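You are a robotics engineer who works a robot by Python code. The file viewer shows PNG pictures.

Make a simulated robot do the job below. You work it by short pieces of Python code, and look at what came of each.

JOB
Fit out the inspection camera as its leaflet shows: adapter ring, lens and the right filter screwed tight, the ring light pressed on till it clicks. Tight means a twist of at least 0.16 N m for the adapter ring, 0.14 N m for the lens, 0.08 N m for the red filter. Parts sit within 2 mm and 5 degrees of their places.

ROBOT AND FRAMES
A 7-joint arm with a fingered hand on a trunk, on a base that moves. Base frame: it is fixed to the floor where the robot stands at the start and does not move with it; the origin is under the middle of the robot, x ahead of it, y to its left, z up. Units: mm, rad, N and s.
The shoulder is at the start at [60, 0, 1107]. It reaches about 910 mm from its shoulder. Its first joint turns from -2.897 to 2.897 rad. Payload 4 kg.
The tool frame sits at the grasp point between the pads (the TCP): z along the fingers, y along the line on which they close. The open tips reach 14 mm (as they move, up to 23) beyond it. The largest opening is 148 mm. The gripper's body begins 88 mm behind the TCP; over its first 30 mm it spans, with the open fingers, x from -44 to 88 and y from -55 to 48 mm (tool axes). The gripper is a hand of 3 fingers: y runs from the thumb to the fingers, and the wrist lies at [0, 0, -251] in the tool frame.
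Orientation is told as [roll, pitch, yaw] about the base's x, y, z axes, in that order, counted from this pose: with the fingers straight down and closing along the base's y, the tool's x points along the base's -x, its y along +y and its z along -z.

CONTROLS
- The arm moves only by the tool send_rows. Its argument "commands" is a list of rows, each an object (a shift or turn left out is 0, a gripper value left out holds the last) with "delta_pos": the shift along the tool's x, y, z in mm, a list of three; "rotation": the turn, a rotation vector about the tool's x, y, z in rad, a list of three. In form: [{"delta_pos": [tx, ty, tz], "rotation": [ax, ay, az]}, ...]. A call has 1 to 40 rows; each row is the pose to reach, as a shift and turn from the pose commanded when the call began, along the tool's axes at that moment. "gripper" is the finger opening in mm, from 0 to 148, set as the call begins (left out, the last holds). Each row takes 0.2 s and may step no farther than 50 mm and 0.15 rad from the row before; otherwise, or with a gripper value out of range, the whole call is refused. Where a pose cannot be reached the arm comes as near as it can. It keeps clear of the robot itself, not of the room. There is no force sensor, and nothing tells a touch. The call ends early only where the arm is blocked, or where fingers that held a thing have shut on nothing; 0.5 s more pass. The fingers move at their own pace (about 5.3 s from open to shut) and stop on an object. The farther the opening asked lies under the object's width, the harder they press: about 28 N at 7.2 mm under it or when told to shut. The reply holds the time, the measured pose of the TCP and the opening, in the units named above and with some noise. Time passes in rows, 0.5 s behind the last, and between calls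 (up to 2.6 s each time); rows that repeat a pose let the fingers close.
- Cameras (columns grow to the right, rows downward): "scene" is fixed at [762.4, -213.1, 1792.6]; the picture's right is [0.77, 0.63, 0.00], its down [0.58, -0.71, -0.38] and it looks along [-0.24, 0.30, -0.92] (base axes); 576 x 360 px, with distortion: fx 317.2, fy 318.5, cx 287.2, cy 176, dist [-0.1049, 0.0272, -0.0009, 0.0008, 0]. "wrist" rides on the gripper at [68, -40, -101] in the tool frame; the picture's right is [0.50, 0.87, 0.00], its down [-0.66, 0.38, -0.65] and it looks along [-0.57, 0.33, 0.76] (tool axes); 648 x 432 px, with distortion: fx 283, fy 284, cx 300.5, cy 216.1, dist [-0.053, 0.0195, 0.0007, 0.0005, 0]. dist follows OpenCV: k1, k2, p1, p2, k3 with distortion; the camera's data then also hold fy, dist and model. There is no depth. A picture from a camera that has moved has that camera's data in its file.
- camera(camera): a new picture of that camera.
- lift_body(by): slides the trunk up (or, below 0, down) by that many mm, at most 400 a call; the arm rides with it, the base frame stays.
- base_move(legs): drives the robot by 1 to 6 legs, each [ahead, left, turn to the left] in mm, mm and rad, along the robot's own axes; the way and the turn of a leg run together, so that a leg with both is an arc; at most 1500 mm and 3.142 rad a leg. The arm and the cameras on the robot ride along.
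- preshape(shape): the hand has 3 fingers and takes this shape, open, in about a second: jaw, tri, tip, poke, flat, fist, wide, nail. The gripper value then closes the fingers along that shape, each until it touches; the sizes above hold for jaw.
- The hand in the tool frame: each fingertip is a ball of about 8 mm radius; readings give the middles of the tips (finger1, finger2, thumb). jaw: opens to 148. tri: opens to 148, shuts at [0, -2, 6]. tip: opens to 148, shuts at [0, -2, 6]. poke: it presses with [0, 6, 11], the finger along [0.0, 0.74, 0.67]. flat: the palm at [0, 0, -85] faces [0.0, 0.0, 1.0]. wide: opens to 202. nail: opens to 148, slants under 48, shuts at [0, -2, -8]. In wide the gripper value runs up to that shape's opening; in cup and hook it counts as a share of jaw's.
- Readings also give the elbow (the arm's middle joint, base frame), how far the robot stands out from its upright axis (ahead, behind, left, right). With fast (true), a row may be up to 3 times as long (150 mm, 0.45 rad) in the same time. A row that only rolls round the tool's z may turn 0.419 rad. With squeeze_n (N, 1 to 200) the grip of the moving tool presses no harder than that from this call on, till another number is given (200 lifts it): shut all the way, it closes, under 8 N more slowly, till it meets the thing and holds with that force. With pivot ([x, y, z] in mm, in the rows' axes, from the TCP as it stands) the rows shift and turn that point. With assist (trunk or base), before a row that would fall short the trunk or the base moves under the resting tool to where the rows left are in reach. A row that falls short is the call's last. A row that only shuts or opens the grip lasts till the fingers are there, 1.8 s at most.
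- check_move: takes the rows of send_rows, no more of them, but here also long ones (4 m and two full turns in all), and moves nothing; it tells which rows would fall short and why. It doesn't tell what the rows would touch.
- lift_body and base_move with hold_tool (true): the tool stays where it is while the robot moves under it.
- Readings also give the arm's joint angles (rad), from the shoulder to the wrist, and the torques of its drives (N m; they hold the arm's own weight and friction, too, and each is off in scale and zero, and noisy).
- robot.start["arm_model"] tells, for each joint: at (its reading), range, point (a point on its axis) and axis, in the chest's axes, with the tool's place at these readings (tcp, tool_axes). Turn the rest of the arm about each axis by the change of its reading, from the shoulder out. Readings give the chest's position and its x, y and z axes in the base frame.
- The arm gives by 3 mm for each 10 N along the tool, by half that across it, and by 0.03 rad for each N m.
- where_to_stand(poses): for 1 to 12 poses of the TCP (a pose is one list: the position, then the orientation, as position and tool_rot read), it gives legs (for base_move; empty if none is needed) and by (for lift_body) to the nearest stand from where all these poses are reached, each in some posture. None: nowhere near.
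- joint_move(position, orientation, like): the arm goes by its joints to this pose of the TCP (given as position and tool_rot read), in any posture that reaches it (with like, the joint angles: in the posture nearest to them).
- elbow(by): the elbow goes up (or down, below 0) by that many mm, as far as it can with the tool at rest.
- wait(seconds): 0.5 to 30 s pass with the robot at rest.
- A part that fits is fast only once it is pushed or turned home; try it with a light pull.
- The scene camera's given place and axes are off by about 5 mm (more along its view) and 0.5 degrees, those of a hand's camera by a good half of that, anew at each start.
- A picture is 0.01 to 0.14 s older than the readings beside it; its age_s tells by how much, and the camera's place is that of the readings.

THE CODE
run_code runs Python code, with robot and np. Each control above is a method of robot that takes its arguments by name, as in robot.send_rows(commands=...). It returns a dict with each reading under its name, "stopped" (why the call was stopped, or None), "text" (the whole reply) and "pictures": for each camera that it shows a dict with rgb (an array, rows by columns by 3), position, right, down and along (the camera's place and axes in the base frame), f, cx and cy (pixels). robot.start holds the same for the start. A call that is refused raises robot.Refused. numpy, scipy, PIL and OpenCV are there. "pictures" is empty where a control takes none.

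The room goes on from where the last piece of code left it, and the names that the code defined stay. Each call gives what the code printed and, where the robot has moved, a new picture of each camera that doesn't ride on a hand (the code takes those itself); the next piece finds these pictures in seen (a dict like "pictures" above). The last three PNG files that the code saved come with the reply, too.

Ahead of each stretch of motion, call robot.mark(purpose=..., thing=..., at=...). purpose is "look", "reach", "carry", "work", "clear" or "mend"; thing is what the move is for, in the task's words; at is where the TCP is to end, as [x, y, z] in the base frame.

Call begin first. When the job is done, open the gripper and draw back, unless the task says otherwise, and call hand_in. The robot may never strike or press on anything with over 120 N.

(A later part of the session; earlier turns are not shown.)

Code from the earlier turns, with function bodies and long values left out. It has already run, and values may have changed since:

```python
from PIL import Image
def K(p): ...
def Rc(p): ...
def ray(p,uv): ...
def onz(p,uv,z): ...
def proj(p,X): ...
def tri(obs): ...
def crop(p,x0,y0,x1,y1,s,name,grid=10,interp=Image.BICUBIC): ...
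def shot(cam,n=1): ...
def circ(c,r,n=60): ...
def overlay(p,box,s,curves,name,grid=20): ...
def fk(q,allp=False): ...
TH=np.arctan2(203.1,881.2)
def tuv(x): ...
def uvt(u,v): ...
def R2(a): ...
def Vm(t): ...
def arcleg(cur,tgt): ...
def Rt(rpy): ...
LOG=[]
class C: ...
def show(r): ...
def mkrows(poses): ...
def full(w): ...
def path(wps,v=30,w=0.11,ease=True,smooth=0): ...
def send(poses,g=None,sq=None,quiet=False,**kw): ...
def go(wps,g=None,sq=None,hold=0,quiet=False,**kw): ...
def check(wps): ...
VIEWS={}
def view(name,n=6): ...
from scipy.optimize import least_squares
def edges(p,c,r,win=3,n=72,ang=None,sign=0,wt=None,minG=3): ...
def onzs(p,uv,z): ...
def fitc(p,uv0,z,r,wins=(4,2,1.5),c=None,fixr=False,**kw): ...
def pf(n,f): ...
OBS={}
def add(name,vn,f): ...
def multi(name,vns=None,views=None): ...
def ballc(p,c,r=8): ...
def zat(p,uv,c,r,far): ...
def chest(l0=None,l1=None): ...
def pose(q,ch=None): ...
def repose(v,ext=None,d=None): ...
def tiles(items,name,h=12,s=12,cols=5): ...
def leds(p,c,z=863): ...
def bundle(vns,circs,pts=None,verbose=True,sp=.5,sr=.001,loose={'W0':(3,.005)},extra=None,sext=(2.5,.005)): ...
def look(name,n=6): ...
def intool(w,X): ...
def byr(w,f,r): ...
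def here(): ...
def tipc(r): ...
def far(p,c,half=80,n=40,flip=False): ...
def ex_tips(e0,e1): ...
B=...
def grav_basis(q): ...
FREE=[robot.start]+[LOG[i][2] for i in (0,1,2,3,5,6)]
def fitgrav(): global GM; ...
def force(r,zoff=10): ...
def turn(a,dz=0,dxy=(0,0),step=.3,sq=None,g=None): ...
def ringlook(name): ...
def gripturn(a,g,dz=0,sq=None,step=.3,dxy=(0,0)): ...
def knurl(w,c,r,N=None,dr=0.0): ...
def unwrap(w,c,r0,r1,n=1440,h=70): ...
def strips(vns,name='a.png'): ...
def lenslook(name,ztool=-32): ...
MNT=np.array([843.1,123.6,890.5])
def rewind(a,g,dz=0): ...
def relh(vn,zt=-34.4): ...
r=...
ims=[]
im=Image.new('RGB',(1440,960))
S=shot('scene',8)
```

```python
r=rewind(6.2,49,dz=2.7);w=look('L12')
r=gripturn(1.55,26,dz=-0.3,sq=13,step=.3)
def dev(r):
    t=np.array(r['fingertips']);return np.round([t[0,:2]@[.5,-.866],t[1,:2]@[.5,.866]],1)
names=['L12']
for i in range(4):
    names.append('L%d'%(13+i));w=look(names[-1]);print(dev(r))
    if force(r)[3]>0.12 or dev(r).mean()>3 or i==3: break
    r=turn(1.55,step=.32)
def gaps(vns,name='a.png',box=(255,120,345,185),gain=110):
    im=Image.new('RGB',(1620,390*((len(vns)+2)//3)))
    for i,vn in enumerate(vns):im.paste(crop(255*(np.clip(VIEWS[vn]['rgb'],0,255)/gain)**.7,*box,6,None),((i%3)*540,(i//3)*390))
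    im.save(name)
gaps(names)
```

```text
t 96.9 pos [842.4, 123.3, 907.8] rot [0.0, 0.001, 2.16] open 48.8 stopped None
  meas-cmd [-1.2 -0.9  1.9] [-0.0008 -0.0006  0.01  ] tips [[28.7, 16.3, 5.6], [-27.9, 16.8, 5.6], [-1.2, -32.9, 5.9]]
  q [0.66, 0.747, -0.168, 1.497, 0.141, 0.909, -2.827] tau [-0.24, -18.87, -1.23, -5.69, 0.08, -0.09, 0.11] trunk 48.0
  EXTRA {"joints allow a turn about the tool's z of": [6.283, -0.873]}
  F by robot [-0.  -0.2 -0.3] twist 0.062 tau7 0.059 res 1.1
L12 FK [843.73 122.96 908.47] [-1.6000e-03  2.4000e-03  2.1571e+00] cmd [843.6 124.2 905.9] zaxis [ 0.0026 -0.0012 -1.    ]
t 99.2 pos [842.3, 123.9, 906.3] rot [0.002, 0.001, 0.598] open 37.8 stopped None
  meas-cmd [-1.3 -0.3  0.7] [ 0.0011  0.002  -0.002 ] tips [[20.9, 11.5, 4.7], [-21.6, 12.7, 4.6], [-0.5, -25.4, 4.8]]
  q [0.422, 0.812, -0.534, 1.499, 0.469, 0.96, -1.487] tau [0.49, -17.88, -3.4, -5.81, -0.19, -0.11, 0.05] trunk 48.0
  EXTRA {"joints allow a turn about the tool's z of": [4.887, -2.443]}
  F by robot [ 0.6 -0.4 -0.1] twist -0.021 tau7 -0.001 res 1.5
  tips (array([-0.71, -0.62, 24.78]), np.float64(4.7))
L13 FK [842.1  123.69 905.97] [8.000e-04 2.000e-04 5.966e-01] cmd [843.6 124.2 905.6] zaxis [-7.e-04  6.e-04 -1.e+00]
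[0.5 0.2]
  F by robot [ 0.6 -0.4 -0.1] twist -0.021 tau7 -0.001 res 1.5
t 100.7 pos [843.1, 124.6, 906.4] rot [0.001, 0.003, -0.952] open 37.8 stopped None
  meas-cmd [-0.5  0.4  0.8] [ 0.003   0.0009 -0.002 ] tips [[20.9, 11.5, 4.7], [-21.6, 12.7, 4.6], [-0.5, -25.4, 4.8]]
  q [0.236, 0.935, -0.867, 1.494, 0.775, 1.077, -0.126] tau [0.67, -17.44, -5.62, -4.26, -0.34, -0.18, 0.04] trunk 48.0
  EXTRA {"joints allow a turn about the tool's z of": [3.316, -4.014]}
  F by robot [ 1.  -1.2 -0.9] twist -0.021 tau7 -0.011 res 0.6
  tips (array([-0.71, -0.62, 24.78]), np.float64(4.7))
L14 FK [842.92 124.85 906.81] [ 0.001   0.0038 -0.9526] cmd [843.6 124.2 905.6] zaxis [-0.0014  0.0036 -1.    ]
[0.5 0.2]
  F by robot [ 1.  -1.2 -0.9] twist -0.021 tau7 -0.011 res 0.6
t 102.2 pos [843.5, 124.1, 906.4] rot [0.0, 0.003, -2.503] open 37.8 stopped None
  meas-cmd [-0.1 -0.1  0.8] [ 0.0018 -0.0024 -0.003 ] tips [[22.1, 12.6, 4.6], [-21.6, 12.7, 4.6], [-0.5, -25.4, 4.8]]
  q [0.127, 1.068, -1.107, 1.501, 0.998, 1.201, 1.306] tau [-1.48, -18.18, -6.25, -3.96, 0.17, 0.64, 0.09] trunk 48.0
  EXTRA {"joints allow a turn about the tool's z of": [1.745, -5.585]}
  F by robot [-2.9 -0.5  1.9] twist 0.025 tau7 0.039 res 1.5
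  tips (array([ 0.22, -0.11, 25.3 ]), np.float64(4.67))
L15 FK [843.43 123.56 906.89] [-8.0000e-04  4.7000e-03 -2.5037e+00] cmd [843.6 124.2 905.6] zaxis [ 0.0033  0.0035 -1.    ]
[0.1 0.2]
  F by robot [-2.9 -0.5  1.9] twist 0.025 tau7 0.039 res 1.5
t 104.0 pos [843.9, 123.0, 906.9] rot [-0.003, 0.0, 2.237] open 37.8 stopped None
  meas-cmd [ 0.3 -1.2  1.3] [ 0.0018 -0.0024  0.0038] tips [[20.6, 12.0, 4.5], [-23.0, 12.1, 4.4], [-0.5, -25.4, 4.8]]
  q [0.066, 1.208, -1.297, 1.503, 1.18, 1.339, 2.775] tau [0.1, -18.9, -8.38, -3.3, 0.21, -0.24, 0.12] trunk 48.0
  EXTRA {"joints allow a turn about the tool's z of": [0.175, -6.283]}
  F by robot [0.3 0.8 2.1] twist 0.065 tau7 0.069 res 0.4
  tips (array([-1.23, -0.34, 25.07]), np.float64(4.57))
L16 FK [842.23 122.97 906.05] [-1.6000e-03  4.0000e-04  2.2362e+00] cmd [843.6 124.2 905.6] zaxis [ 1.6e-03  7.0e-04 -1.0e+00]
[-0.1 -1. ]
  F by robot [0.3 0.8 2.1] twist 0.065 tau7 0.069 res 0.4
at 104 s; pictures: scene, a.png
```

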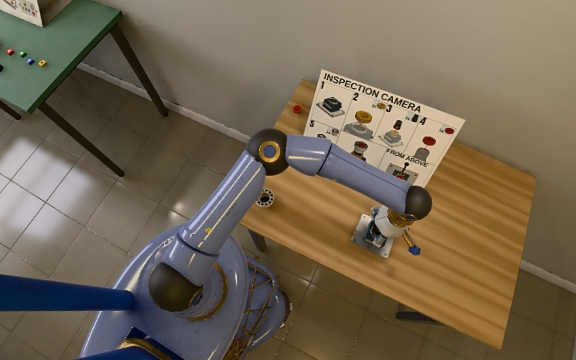

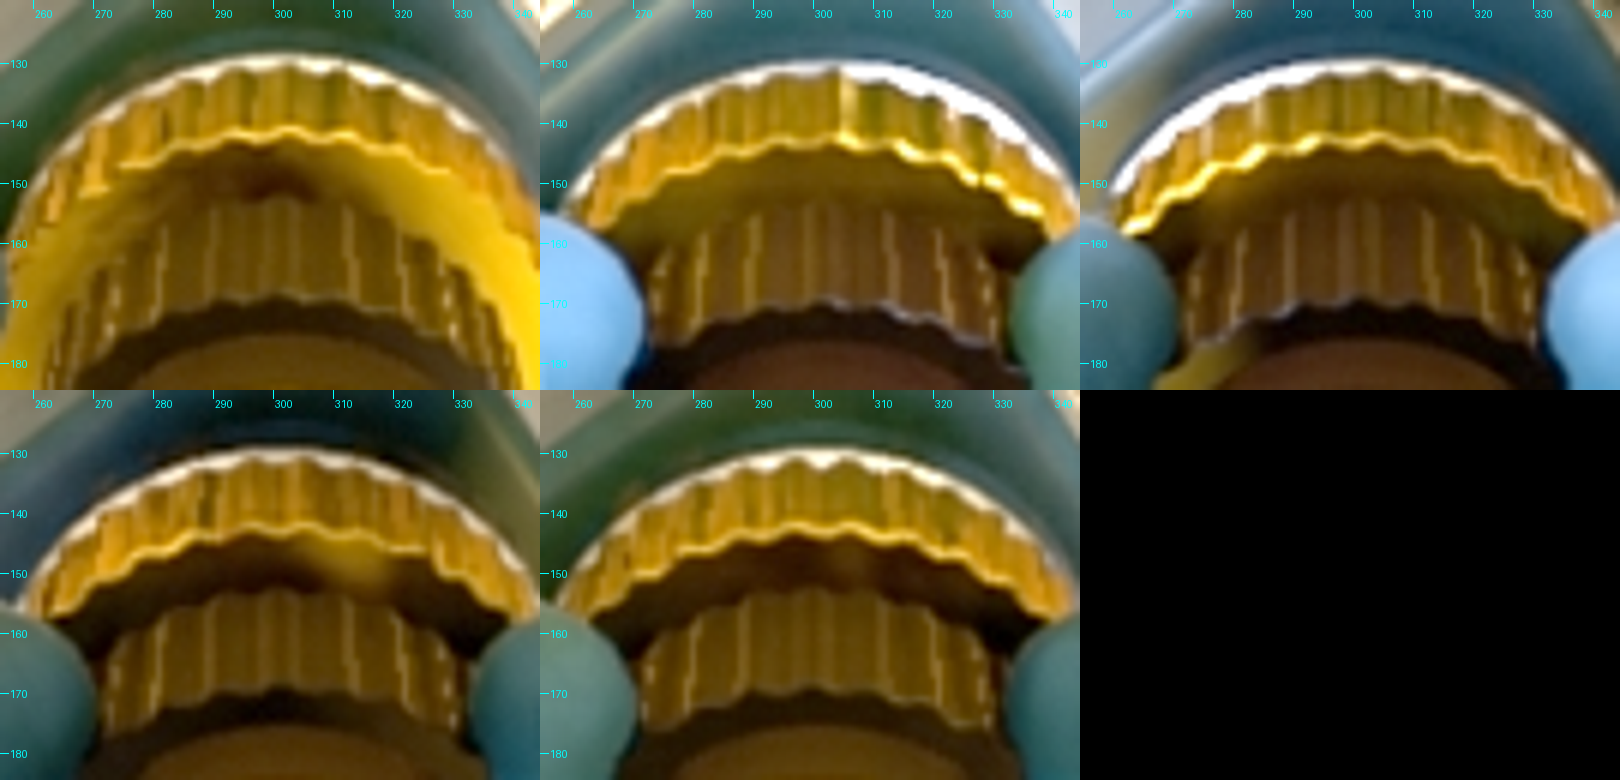

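```python
def stroke(tag,back,gopen,gshut,sq,dzb=0,dzf=-.3,chunks=(1.55,1.55,1.55,1.55),lim=.12):
    r=rewind(back,gopen,dz=dzb);names=[tag+'0'];look(names[0],4)
    r=gripturn(chunks[0],gshut,dz=dzf,sq=sq,step=.3)
    for i in range(len(chunks)):
        names.append(tag+str(i+1));w=look(names[-1],4);print('dev',dev(r))
        if force(r)[3]>lim or dev(r).mean()>3 or i==len(chunks)-1: break
        r=turn(chunks[i+1],step=.32)
    return r,names
r,names=stroke('La',6.2,49,26,13,dzb=0.9);gaps(names)
```

```text
t 108.9 pos [842.1, 124.4, 909.4] rot [0.003, 0.002, 2.155] open 49.6 stopped None
  meas-cmd [-1.5  0.2  2.9] [-0.0033  0.0014  0.005 ] tips [[28.2, 16.5, 6.1], [-27.9, 16.1, 4.7], [0.3, -32.5, 6.2]]
  q [0.642, 0.752, -0.194, 1.491, 0.166, 0.92, -2.84] tau [0.42, -18.05, -1.37, -6.22, 0.09, -0.15, 0.1] trunk 48.0
  EXTRA {"joints allow a turn about the tool's z of": [6.283, -0.873]}
  F by robot [ 0.5  0.2 -0.6] twist 0.062 tau7 0.049 res 1.4
La0 FK [842.47 123.4  908.71] [0.0047 0.0023 2.1545] cmd [843.6 124.2 906.5] zaxis [-0.0026 -0.0046 -1.    ]
t 111.2 pos [841.3, 125.3, 907.9] rot [0.003, 0.003, 0.608] open 37.8 stopped None
  meas-cmd [-2.3  1.1  1.7] [0.0008 0.0042 0.008 ] tips [[18.7, 10.7, 3.6], [-14.2, 18.9, 4.2], [0.0, -27.3, 5.5]]
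  q [0.421, 0.81, -0.534, 1.496, 0.469, 0.967, -1.496] tau [4.13, -17.83, -6.9, -6.14, -0.64, -1.04, 0.59] trunk 48.0
  EXTRA {"joints allow a turn about the tool's z of": [4.887, -2.443]}
  F by robot [ 6.4 -1.5  0.4] twist 0.560 tau7 0.539 res 2.0
  tips (array([-2.1 , -2.66, 24.73]), np.float64(4.43))
La1 FK [840.75 124.38 907.8 ] [0.0027 0.0031 0.6078] cmd [843.6 124.2 906.2] zaxis [-4.1e-03  4.0e-04 -1.0e+00]
dev [0.1 9.3]
  F by robot [ 6.4 -1.5  0.4] twist 0.560 tau7 0.539 res 2.0
at 111 s; pictures: scene, a.png
```

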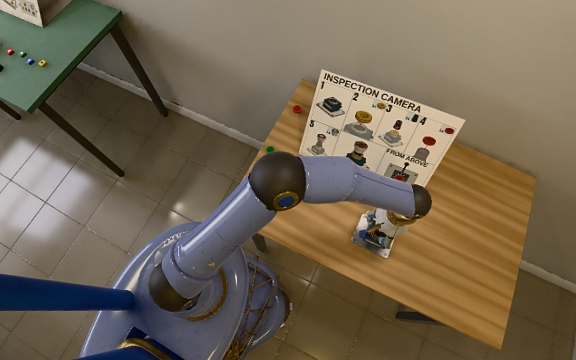

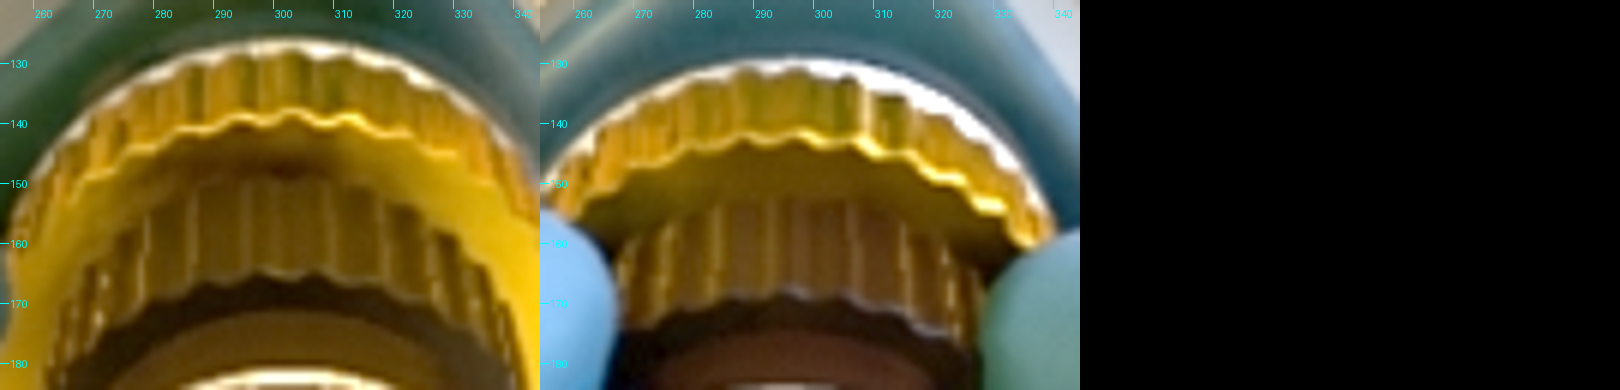

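```python
T1=np.array([430.,-126.5])
robot.mark(purpose='clear',thing='lens',at=[843.5,124,975])
h=here();Pp=[h]+list(path([[843.6,124.2,975,0.62]],v=22))
r=send(Pp,g=48);force(r);FREE.append(r)
w=look('T1');f=fitc(w,None,938.3,16.46,c=MNT,ang=far(w,MNT,95),sign=0,wins=(4,3,2));pf('lens top',f);print(byr(w,f,16.46))
overlay(w,(200,55,410,270),5,[(circ(f['c'],16.46),'cyan')],'a.png')
print(tuv([370,329.4]),tuv([444,335]),tuv(r['chest position']),arcleg([*r['chest position'][:2],1.7717],[*uvt(-308,-80),TH+np.radians(8)]))
```

```text
t 114.1 pos [842.4, 123.8, 977.0] rot [-0.005, -0.002, 0.622] open 48.1 stopped None
  meas-cmd [-1.2 -0.4  2. ] [-0.0029 -0.0045  0.002 ] tips [[26.8, 15.8, 6.4], [-27.1, 16.9, 6.0], [-0.4, -31.8, 6.7]]
  q [0.391, 0.716, -0.592, 1.438, 0.415, 1.114, -1.473] tau [0.18, -16.97, -3.13, -6.38, 0.0, 0.0, 0.08] trunk 48.0
  EXTRA {"joints allow a turn about the tool's z of": [4.887, -2.443]}
  F by robot [-0.1 -0.2  0.1] twist 0.021 tau7 0.029 res 1.7
T1 FK [843.08 123.38 977.79] [-0.0046 -0.0017  0.6215] cmd [843.6 124.2 975. ] zaxis [ 0.004  -0.0027 -1.    ]
lens top [843.57 123.89 938.3 ] r 16.50 rms 0.05 n 40 [301.6 164.4]
[843.50022341 123.72489838 938.60663014]
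[ 43.92478077 457.72854798] [117.29199853 446.56560221] [  76.45412721 -280.94854766] ([-115.21703692641506, 457.39398406053056, -1.4055483324885798], np.float64(280.94854766008524), np.float64(318.94854766008524))
at 114 s; pictures: scene, a.png
```

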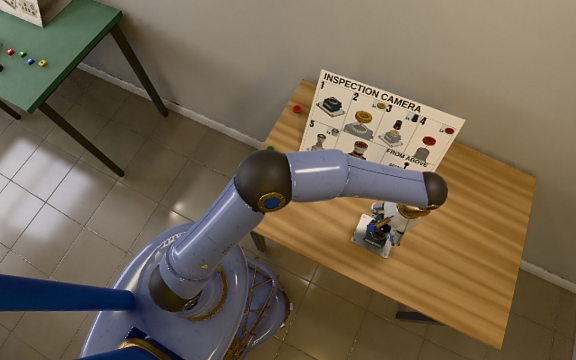

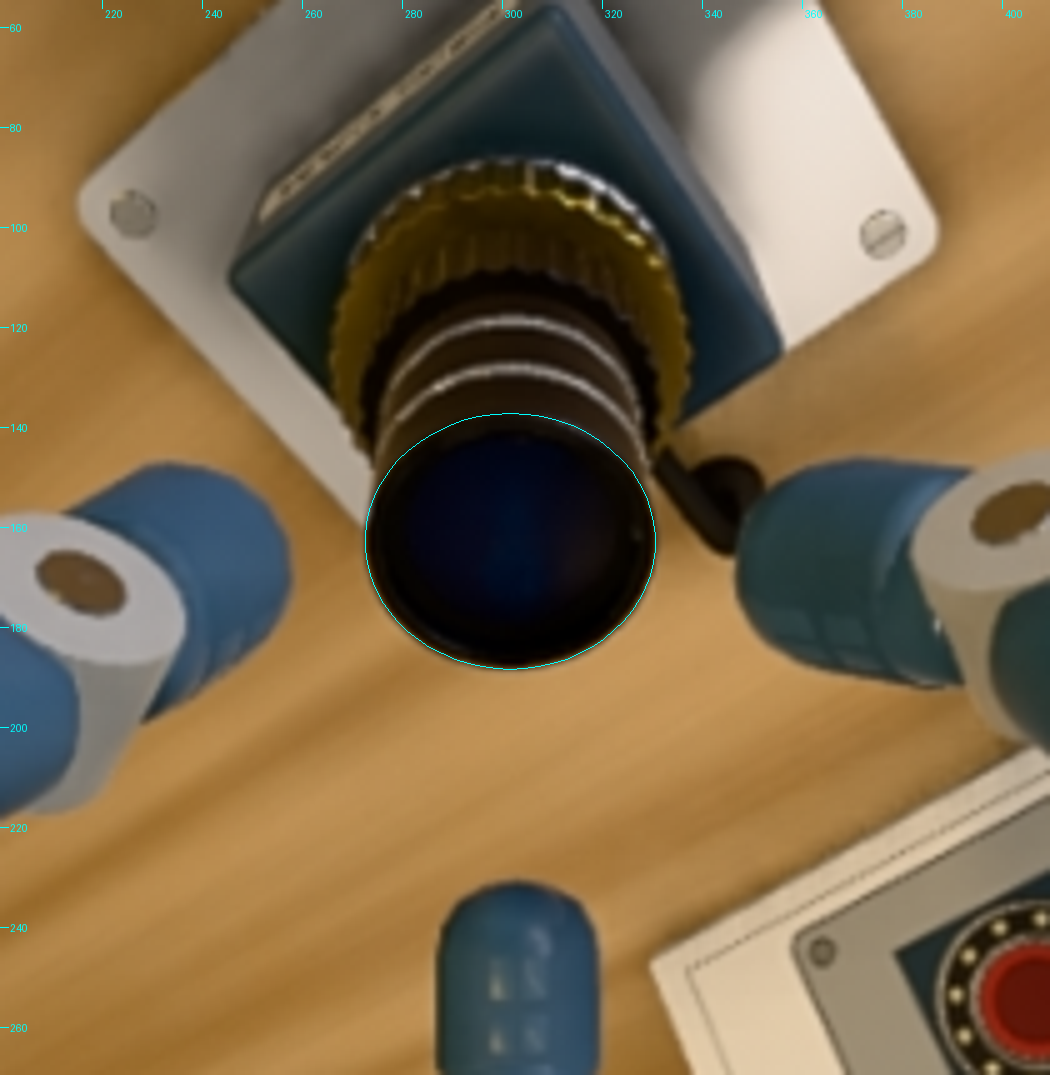

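```python
robot.mark(purpose='reach',thing='red filter',at=[370,329,835])
r=go([[500,125,965,0.72],[396,153,945,0.75]],v=36,smooth=2,g=46);force(r);FREE.append(r)
w=look('R1');crop(w,0,0,648,432,2,'a.png',grid=50)
```

```text
t 117.6 pos [395.8, 150.8, 946.6] rot [-0.005, -0.001, 0.752] open 46.6 stopped None
  meas-cmd [-0.2 -2.2  1.6] [-0.003  -0.0041  0.002 ] tips [[25.4, 15.0, 6.0], [-27.5, 15.0, 6.0], [0.3, -31.0, 5.9]]
  q [-0.457, 0.653, -0.473, 1.609, 0.339, 0.969, -0.679] tau [0.56, -17.11, -2.2, -5.7, 0.08, -0.08, 0.03] trunk 48.0
  EXTRA {"joints allow a turn about the tool's z of": [4.189, -3.316]}
  F by robot [-0.  -0.1 -0.3] twist -0.008 tau7 -0.021 res 1.0
R1 FK [397.02 151.44 947.3 ] [-7.000e-03  5.000e-04  7.519e-01] cmd [396. 153. 945.] zaxis [ 0.0044 -0.0055 -1.    ]
at 118 s; pictures: scene, a.png
```

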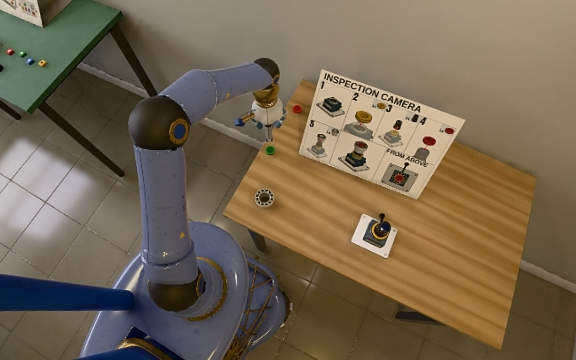

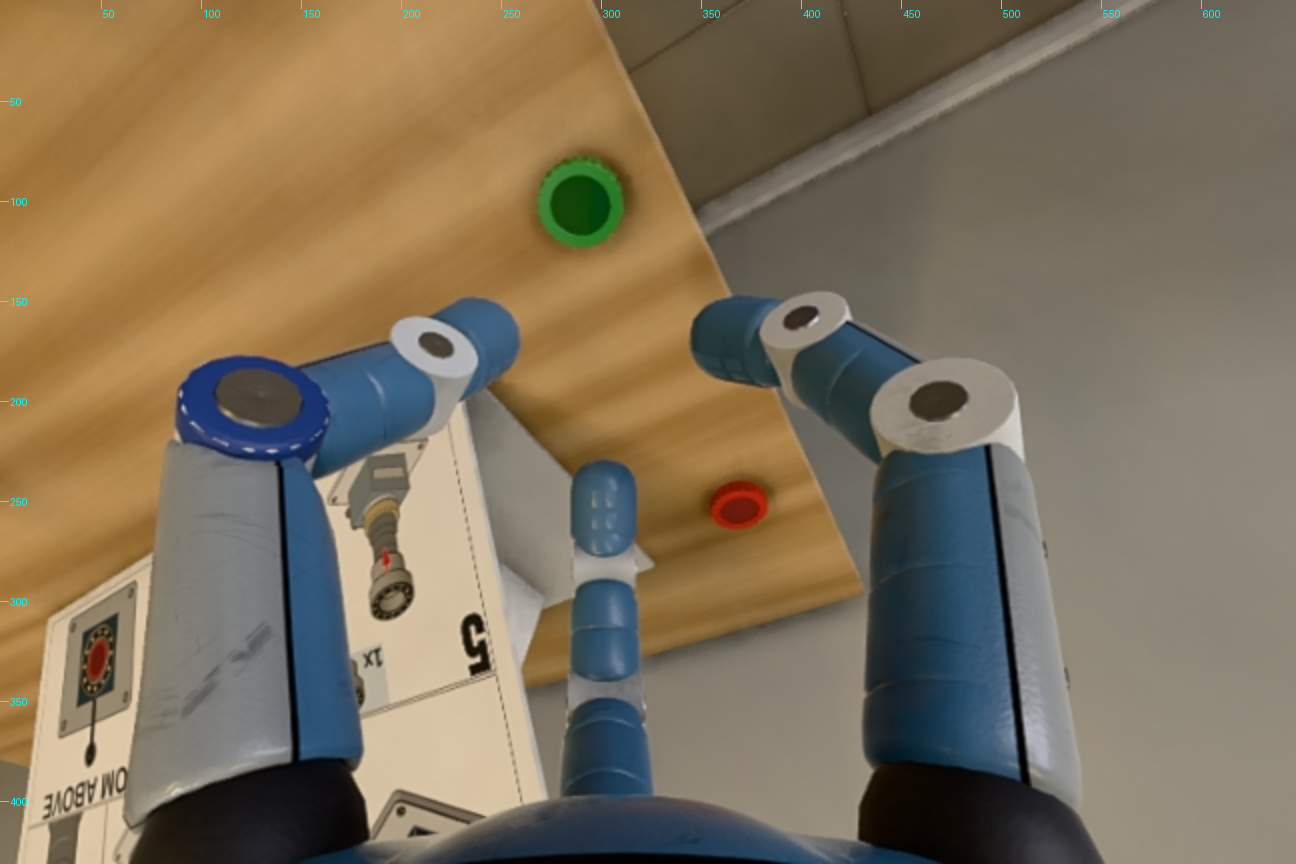

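```python
add('green_in','R1',fitc(w,(290,103),830.5,11.6,sign=1,wins=(2,1.5,1),wt=[0,1,0]))
add('red_in','R1',fitc(w,(369.5,255),830.5,11.6,sign=1,wins=(1.5,1),wt=[1,0,0]))
g=fitc(w,(290,103),830.5,16.3,sign=0,wins=(1.5,1),ang=far(w,[404,140]));pf('green out',g)
RD=OBS['red_in']['R1']['c']
check([[RD[0],RD[1],880,.75],[RD[0],RD[1],835,.75]])
print(tuv(onz(w,(327,283),824)))
v=B['V']['W4'];c=B['green_in'];print(c,zat(v,(326,266.6),c,16.5,False),zat(v,(326,276.5),c,16.5,False))
crop(w,345,230,395,275,18,'a.png')
```

```text
green_in@R1 [403.72 140.78 830.5 ] r 11.36 rms 0.11 n 72 [289.7 102.7]
red_in@R1 [369.48 329.68 830.5 ] r 11.24 rms 0.13 n 65 [369.4 254.9]
green out [403.78 140.84 830.5 ] r 16.12 rms 0.10 n 35 [289.7 102.8]
would fall short: row 1, 2 (row 1: the arm is stretched; short by 16.0 mm and 0.0 rad; no clear posture reaches the last pose from here; it does with the base 100.0 mm ahead and 0.0 to the left; it does with the tool turned by [0.262, -0.017, 0.0] rad about the base axes; with assist the robot looks for a place from which the rows are in reach)
fingertips at the last pose, as now bent (base frame): [[339.0, 322.0, 831.0], [378.0, 358.0, 831.0], [389.0, 306.0, 831.0]]
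[112.91214467 489.81520054]
[403.8580542  140.5855321  830.38577106  11.64906637] 821.9870604746258 830.2286248978247
at 118 s; pictures: scene, a.png
```

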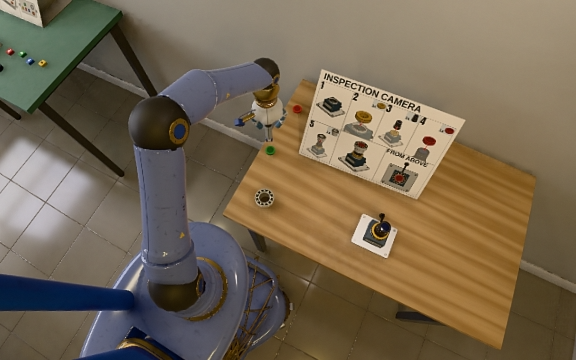

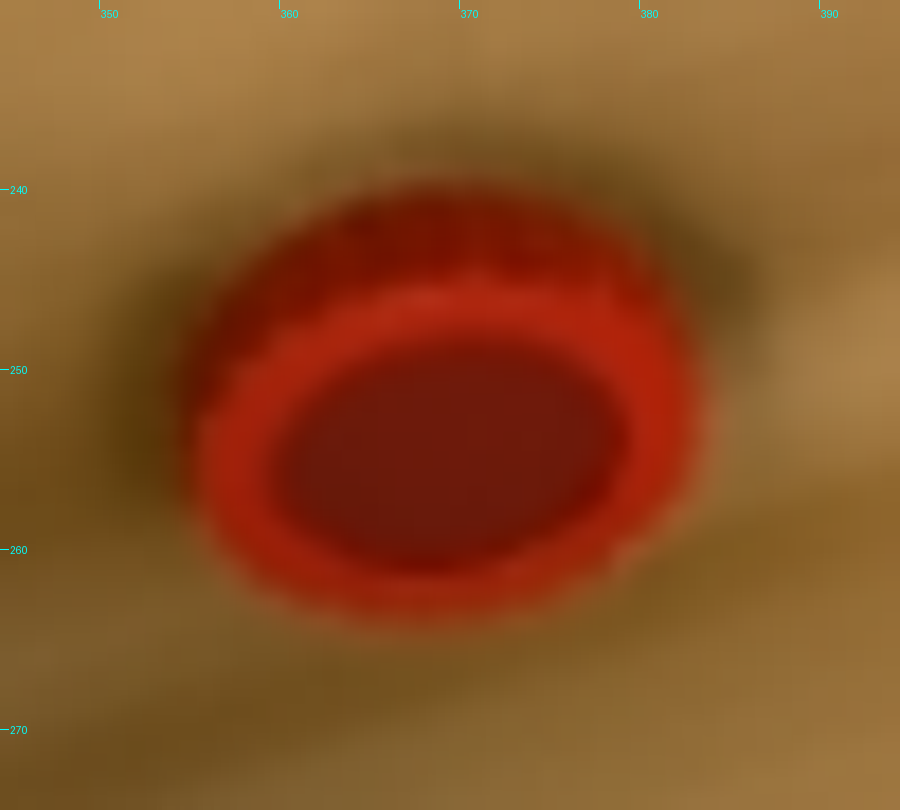

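```python
leg=arcleg([*r['chest position'][:2],1.7717],[*uvt(-265,-138),TH+np.radians(18)]);print(leg)
CH_A=chest();OFF_A=(w['P']-C.p)
r=robot.base_move(legs=[leg[0]],hold_tool=True);print(r['text'])
C.last=r;LOG.append((C.p.copy(),C.rpy.copy(),{k:v for k,v in r.items() if k not in('pictures','text')}));C.l0=len(LOG)-1
print(tuv(r['chest position']))
w=look('R2');add('green_in','R2',fitc(w,None,830.5,11.4,c=[403.7,140.8],sign=1,wins=(5,2,1.5,1),wt=[0,1,0]))
add('red_in','R2',fitc(w,None,830.5,11.3,c=RD[:2]+OBS['green_in']['R2']['c'][:2]-[403.7,140.8],sign=1,wins=(1.5,1),wt=[1,0,0]))
crop(w,0,0,648,432,2,'a.png',grid=50)
```

```text
([-95.40066469698024, 382.714922678925, -1.231015407289147], np.float64(281.0010743299573), np.float64(319.0010743299573))
time: 128.1
position: [405.6, 150.3, 948.1]
tool_rot: [-0.002, 0.0, 0.749]
opening: 46.6
shape: jaw
fingertips: [[25.4, 15.0, 6.0], [-27.5, 15.0, 6.0], [0.3, -31.0, 5.9]]
joint angles: [-0.846, 0.51, -0.162, 1.785, 0.101, 0.857, -1.147]
joint torques: [0.28, -15.54, -0.77, -6.11, 0.05, 0.04, 0.06]
elbow: [305.6, -100.2, 1382.3]
trunk travel left (down, up): [-542.0, 48.0]
robot x, y, heading: [209.4, -318.3, 0.535]
stands out: [466.0, 304.0, 360.0, 309.0]
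chest position: [211.3, -318.3, 1106.8]
chest axes: [[0.8595, 0.5112, -0.0001], [-0.5112, 0.8595, -0.0002], [-0.0001, 0.0002, 1.0]]
cut short: leg 1
[-256.18973136 -137.78153557]
R2 FK [406.29 151.08 947.47] [-0.0034  0.0009  0.7505] cmd [396. 153. 945.] zaxis [ 0.0017 -0.0031 -1.    ]
green_in@R2 [403.09 140.59 830.5 ] r 11.39 rms 0.11 n 71 [301.8  98.8]
red_in@R2 [368.52 329.08 830.5 ] r 11.15 rms 0.18 n 60 [378.1 252.4]
at 128 s; pictures: scene, a.png
```

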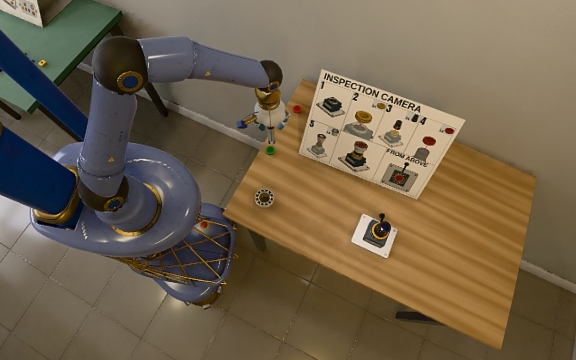

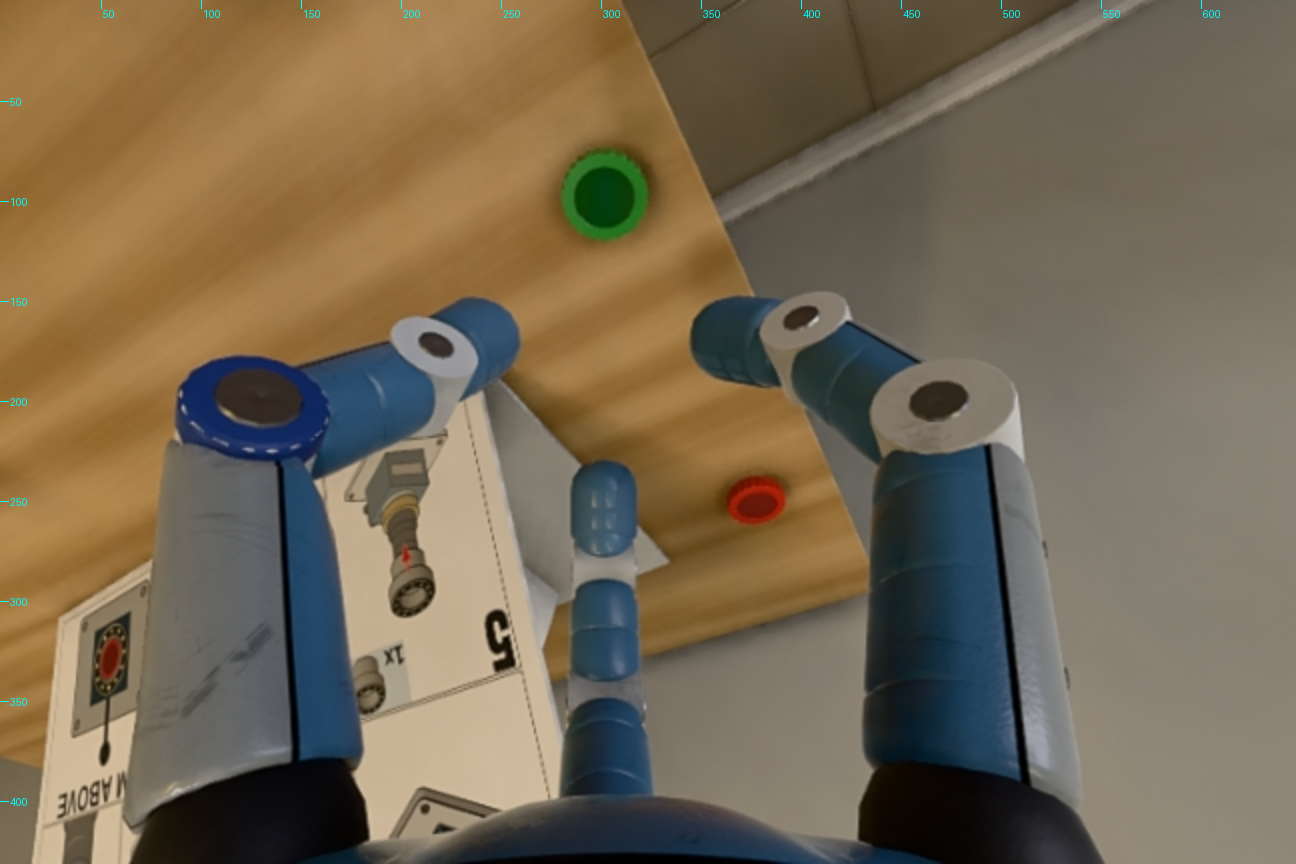

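```python
C.p=np.array([406,150.7,947.6]);C.rpy=np.array([0,0,.75])
check([[369,329.3,875,.75],[369,329.3,833,.75]])
r=go([[*uvt(20,370),915,.75],[*uvt(32,440),888,.75],[369,329.3,868,.75]],v=24,smooth=1);force(r);FREE.append(r)
w=look('R3');add('red_in','R3',fitc(w,None,830.5,11.4,c=[369,329.3],sign=1,wins=(4,2,1.5),wt=[1,0,0]));f=OBS['red_in']['R3'];print(intool(w,f['c']))
add('red_out','R3',fitc(w,None,830.5,16.2,c=f['c'],sign=0,wins=(2,1.5),ang=far(w,f['c'],100)))
crop(w,200,85,410,290,5,'a.png',grid=20)
```

```text
every row is in reach
fingertips at the last pose, as now bent (base frame): [[340.0, 323.0, 826.0], [379.0, 359.0, 826.0], [390.0, 307.0, 826.0]]
t 130.9 pos [369.2, 327.4, 867.1] rot [-0.004, 0.002, 0.749] open 46.6 stopped None
  meas-cmd [ 0.2 -1.9 -0.9] [-0.0043 -0.0013 -0.001 ] tips [[25.4, 15.0, 6.0], [-27.5, 15.0, 6.0], [0.3, -31.0, 5.9]]
  q [-0.906, 1.112, -0.103, 0.901, 0.099, 1.136, -0.963] tau [0.24, -22.86, -0.46, -6.53, 0.04, -0.02, 0.03] trunk 48.0
  EXTRA {"joints allow a turn about the tool's z of": [4.189, -2.269]}
  F by robot [-0.1 -0.3  0.1] twist -0.020 tau7 -0.021 res 0.4
R3 FK [370.73 328.   868.26] [-0.0043  0.0012  0.7468] cmd [369.  329.3 868. ] zaxis [ 0.002 -0.004 -1.   ]
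red_in@R3 [370.01 331.03 830.5 ] r 11.48 rms 0.15 n 62 [304.7 169.2]
[-1.58143169  2.87797299 37.75055498]
red_out@R3 [370.08 330.84 830.5 ] r 16.36 rms 0.13 n 36 [304.4 169. ]
at 131 s; pictures: scene, a.png
```

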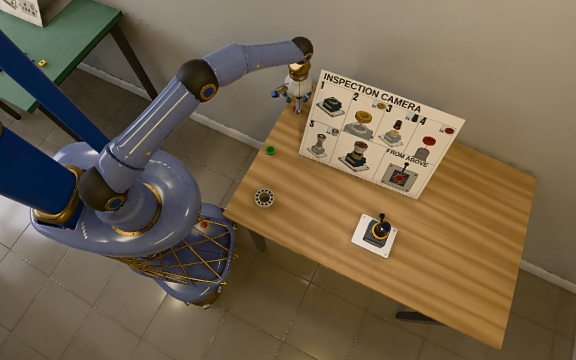

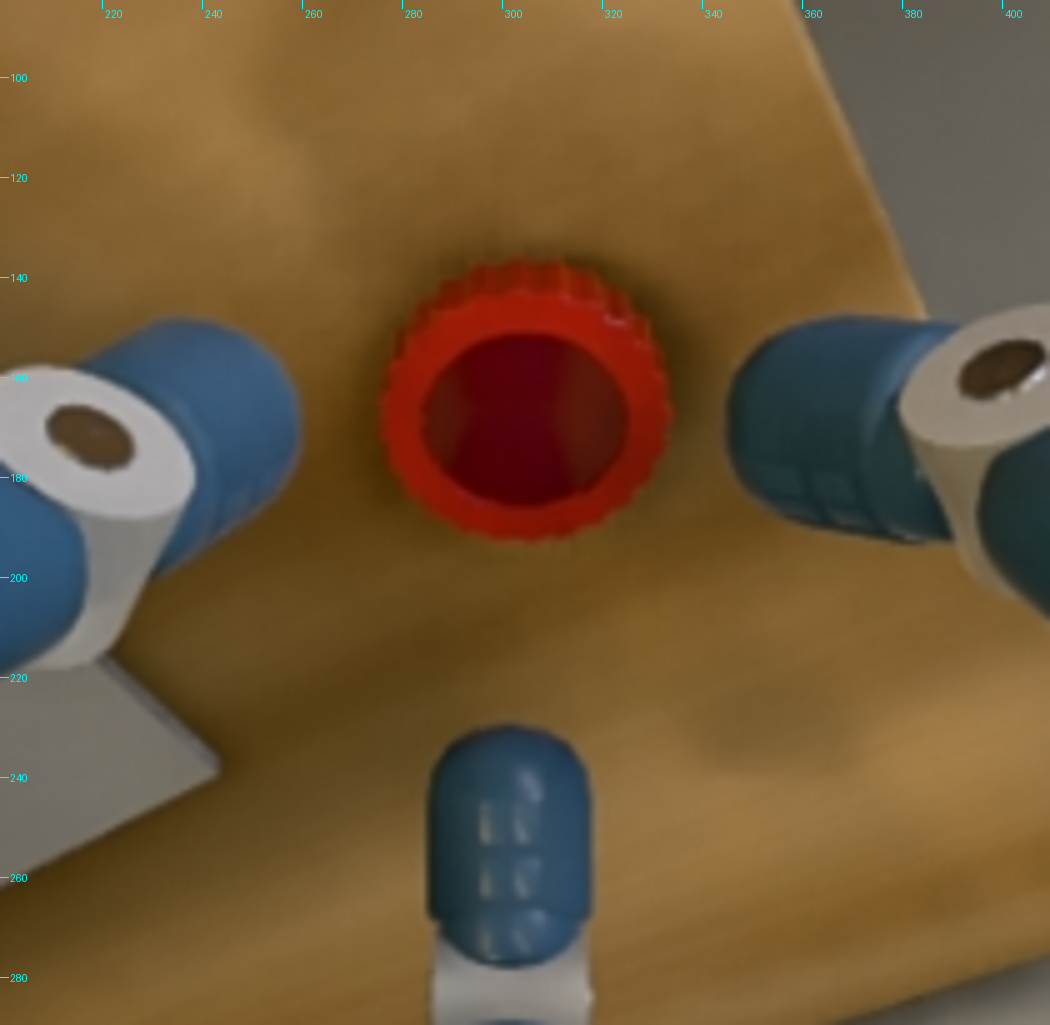

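```python
fitgrav()
Pp=list(path([[368.4,331.6,839,.75]],v=12))[:-1]+[full([368.4,331.6,z,.75]) for z in(837.5,835.3,833.8)]
r=send(Pp,g=43);force(r)
def redlook(name,zt,ring=None):
    w=look(name);c=w['P']+w['R'][:,2]*zt;f=fitc(w,None,c[2],11.5,c=c,sign=1,wins=(5,2,1.5),wt=[1,0,0]);pf('in',f)
    g=fitc(w,None,c[2],16.3,c=f['c'],sign=-1,wt=[.6,-.8,0],wins=(2,1.5),ang=far(w,f['c'],100,n=100));pf('out',g)
    print('in tool',intool(w,f['c']).round(2),intool(w,g['c']).round(2))
    overlay(w,(215,105,395,275),6,[(circ(f['c'],11.5),'cyan')]+(ring or []),'a.png',10);return w,f,g
w,f,g=redlook('R4',3.3);OBS['red_in']['R4']=f;OBS['red_out']['R4']=g
VV={k:repose(VIEWS[k]) for k in('R1','R2','R3','R4')};multi('red_in',['R3','R4'],VV);multi('red_out',None,VV)
```

```text
[ 3.06 -0.07  1.34  0.85  0.21 -0.18  0.05  0.05  0.05 -0.08  0.05 -0.
 -0.01 -0.02  0.03 -0.   -0.   -0.  ] 0.9833190717717384
t 132.8 pos [368.3, 332.1, 835.6] rot [-0.002, 0.0, 0.749] open 42.7 stopped None
  meas-cmd [-0.1  0.5  1.8] [-0.0015 -0.0014 -0.001 ] tips [[26.7, 14.2, 5.1], [-25.2, 14.8, 6.1], [-0.9, -30.2, 6.5]]
  q [-0.904, 1.183, -0.094, 0.86, 0.098, 1.101, -0.96] tau [0.35, -21.73, -0.69, -5.66, -0.01, -0.14, 0.05] trunk 48.0
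  EXTRA {"joints allow a turn about the tool's z of": [4.189, -2.269]}
  F by robot [ 0.4  0.1 -2.6] twist 0.001 tau7 -0.002 res 0.7
R4 FK [368.73 333.68 836.06] [ 7.000e-04 -6.000e-04  7.496e-01] cmd [368.4 331.6 833.8] zaxis [-0.     0.001 -1.   ]
in [368.26 330.81 832.76] r 11.28 rms 0.11 n 64 [301.1 197.8]
out [368.41 330.79 832.76] r 15.98 rms 0.14 n 97 [300.8 197.8]
in tool [ 2.3  -1.78  3.3 ] [ 2.21 -1.91  3.3 ]
red_in [368.24 328.07 836.15  10.93] rms 0.59
red_out [368.33 329.02 834.87  15.72] rms 0.55
at 133 s; pictures: scene, a.png
```

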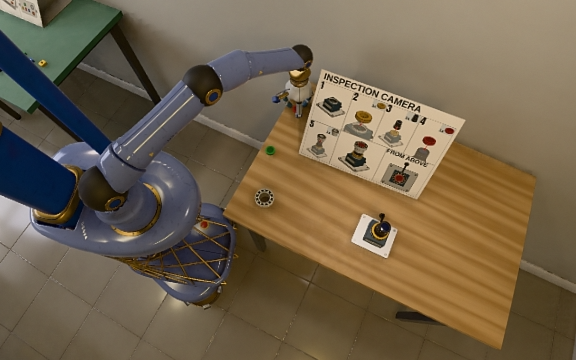

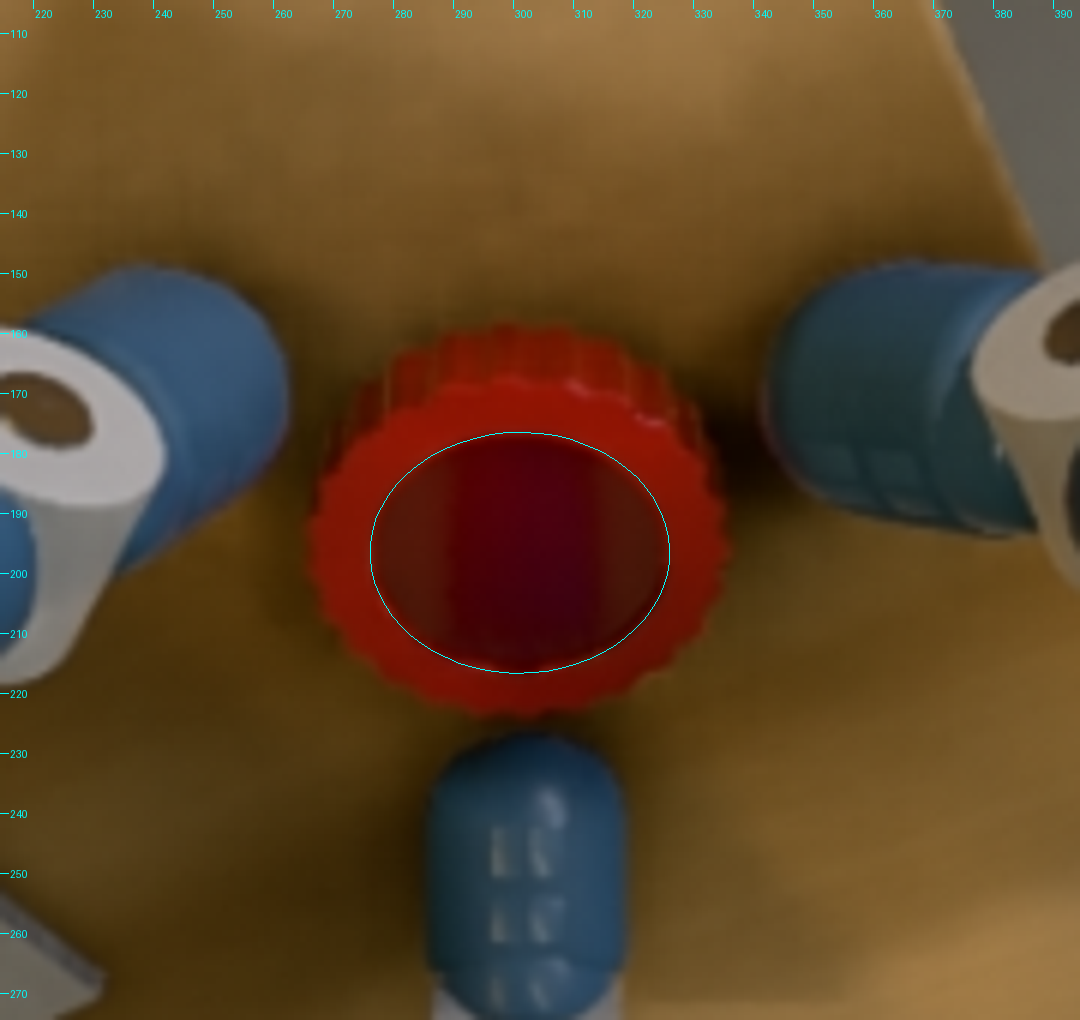

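```python
r=send([here()],g=20,sq=11);force(r);print(tipc(r))
w,f,g=redlook('R5',5.0);print(intool(w,byr(w,g,16.35)),intool(w,byr(w,f,11.53)))
```

```text
t 134.1 pos [370.2, 332.2, 835.3] rot [-0.002, -0.002, 0.749] open 29.9 stopped None
  meas-cmd [1.8 0.6 1.5] [-0.0001 -0.0028 -0.001 ] tips [[19.1, 11.0, 4.7], [-18.7, 10.4, 5.1], [0.0, -21.1, 5.7]]
  q [-0.904, 1.182, -0.096, 0.866, 0.098, 1.096, -0.96] tau [0.1, -20.15, -0.62, -5.7, -0.09, -0.03, 0.11] trunk 48.0
  EXTRA {"joints allow a turn about the tool's z of": [4.189, -2.269]}
  F by robot [ 0.3 -0.1 -3.6] twist 0.040 tau7 0.058 res 1.5
(array([ 0.36,  0.42, 21.52]), np.float64(5.17))
R5 FK [369.8  332.79 834.95] [-0.0008 -0.002   0.7484] cmd [368.4 331.6 833.8] zaxis [ 2.e-03  8.e-04 -1.e+00]
in [369.17 333.34 829.95] r 11.61 rms 0.11 n 66 [303.6 201.1]
out [369.28 333.43 829.95] r 16.31 rms 0.17 n 84 [303.4 201.3]
in tool [0.1  0.83 5.  ] [-0.04  0.82  5.  ]
[-0.20068405  0.91983922  5.24375442] [0.61173059 0.52230078 4.2218011 ]
at 134 s; pictures: scene, a.png
```

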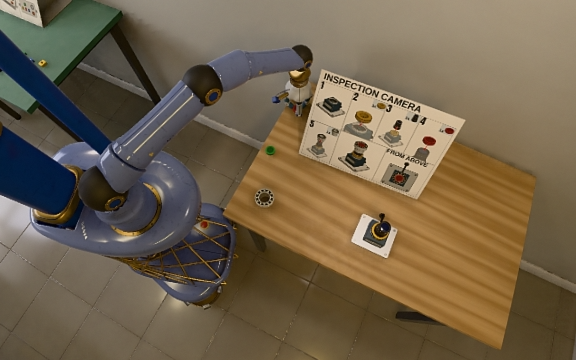

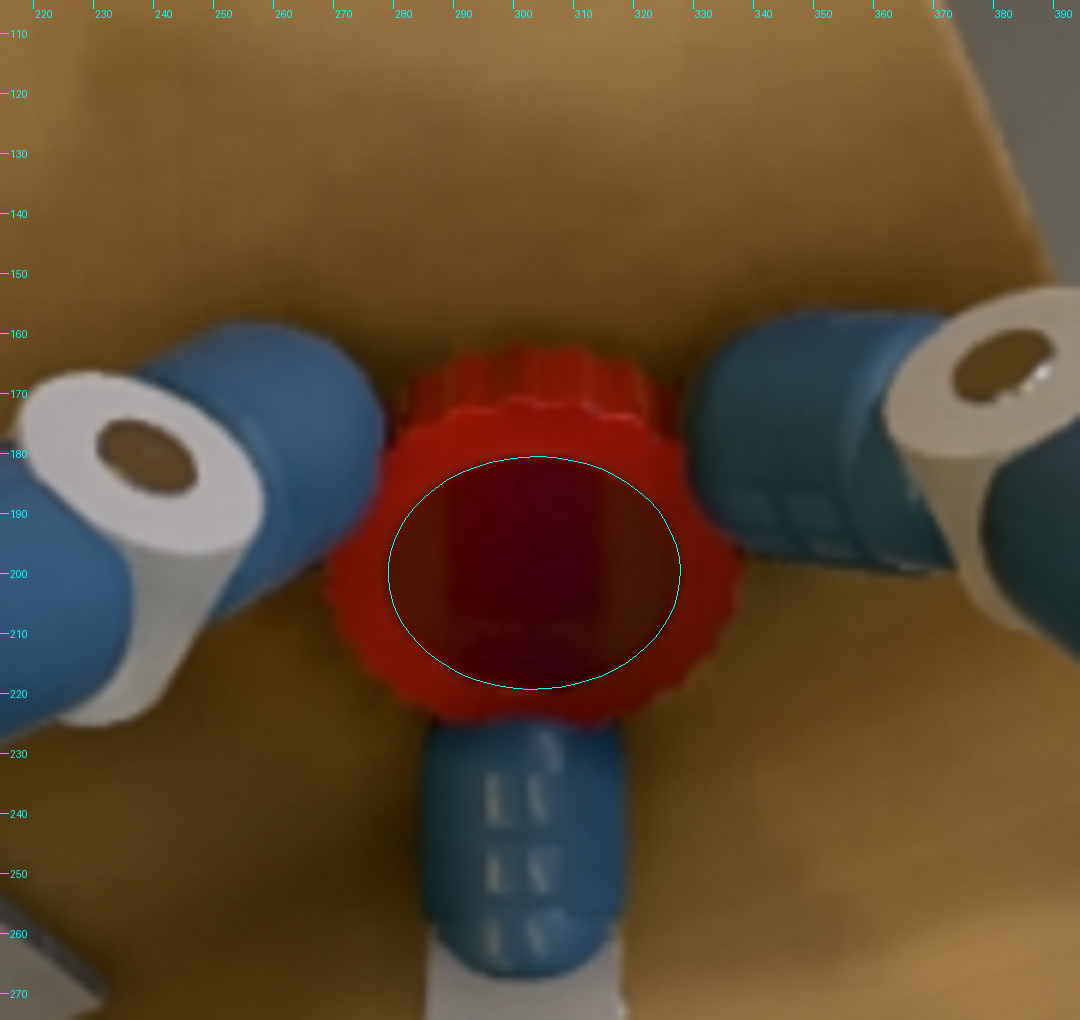

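```python
robot.mark(purpose='carry',thing='red filter',at=[843.3,123.6,952])
r=go([[368,330,860,.75]],v=8);force(r);print(tipc(r))
w,f,g=redlook('R6',5.0);print(intool(w,byr(w,g,16.35)),intool(w,byr(w,f,11.53)))
```

```text
t 135.9 pos [368.6, 330.6, 859.4] rot [-0.002, -0.002, 0.749] open 29.7 stopped None
  meas-cmd [ 0.6  0.6 -0.6] [-0.0001 -0.0028 -0.001 ] tips [[19.1, 11.0, 4.7], [-18.7, 10.4, 5.1], [0.0, -21.1, 5.7]]
  q [-0.904, 1.133, -0.094, 0.887, 0.093, 1.126, -0.958] tau [0.09, -21.85, -0.61, -6.94, 0.01, 0.05, 0.07] trunk 48.0
  EXTRA {"joints allow a turn about the tool's z of": [4.189, -2.269]}
  F by robot [ 0.  -0.3 -0. ] twist 0.011 tau7 0.018 res 2.0
(array([ 0.36,  0.42, 21.52]), np.float64(5.17))
R6 FK [369.29 330.41 859.27] [-1.700e-03  1.000e-04  7.475e-01] cmd [368. 330. 860.] zaxis [ 0.0011 -0.0013 -1.    ]
in [368.77 330.88 854.27] r 11.60 rms 0.12 n 68 [303.3 201. ]
out [368.8  330.69 854.27] r 16.31 rms 0.18 n 84 [303.1 200.7]
in tool [0.05 0.71 5.  ] [0.17 0.55 5.  ]
[-2.30576107e-03  6.52540333e-01  5.26111463e+00] [0.4504425  0.46911587 4.39720849]
at 136 s; pictures: scene, a.png
```

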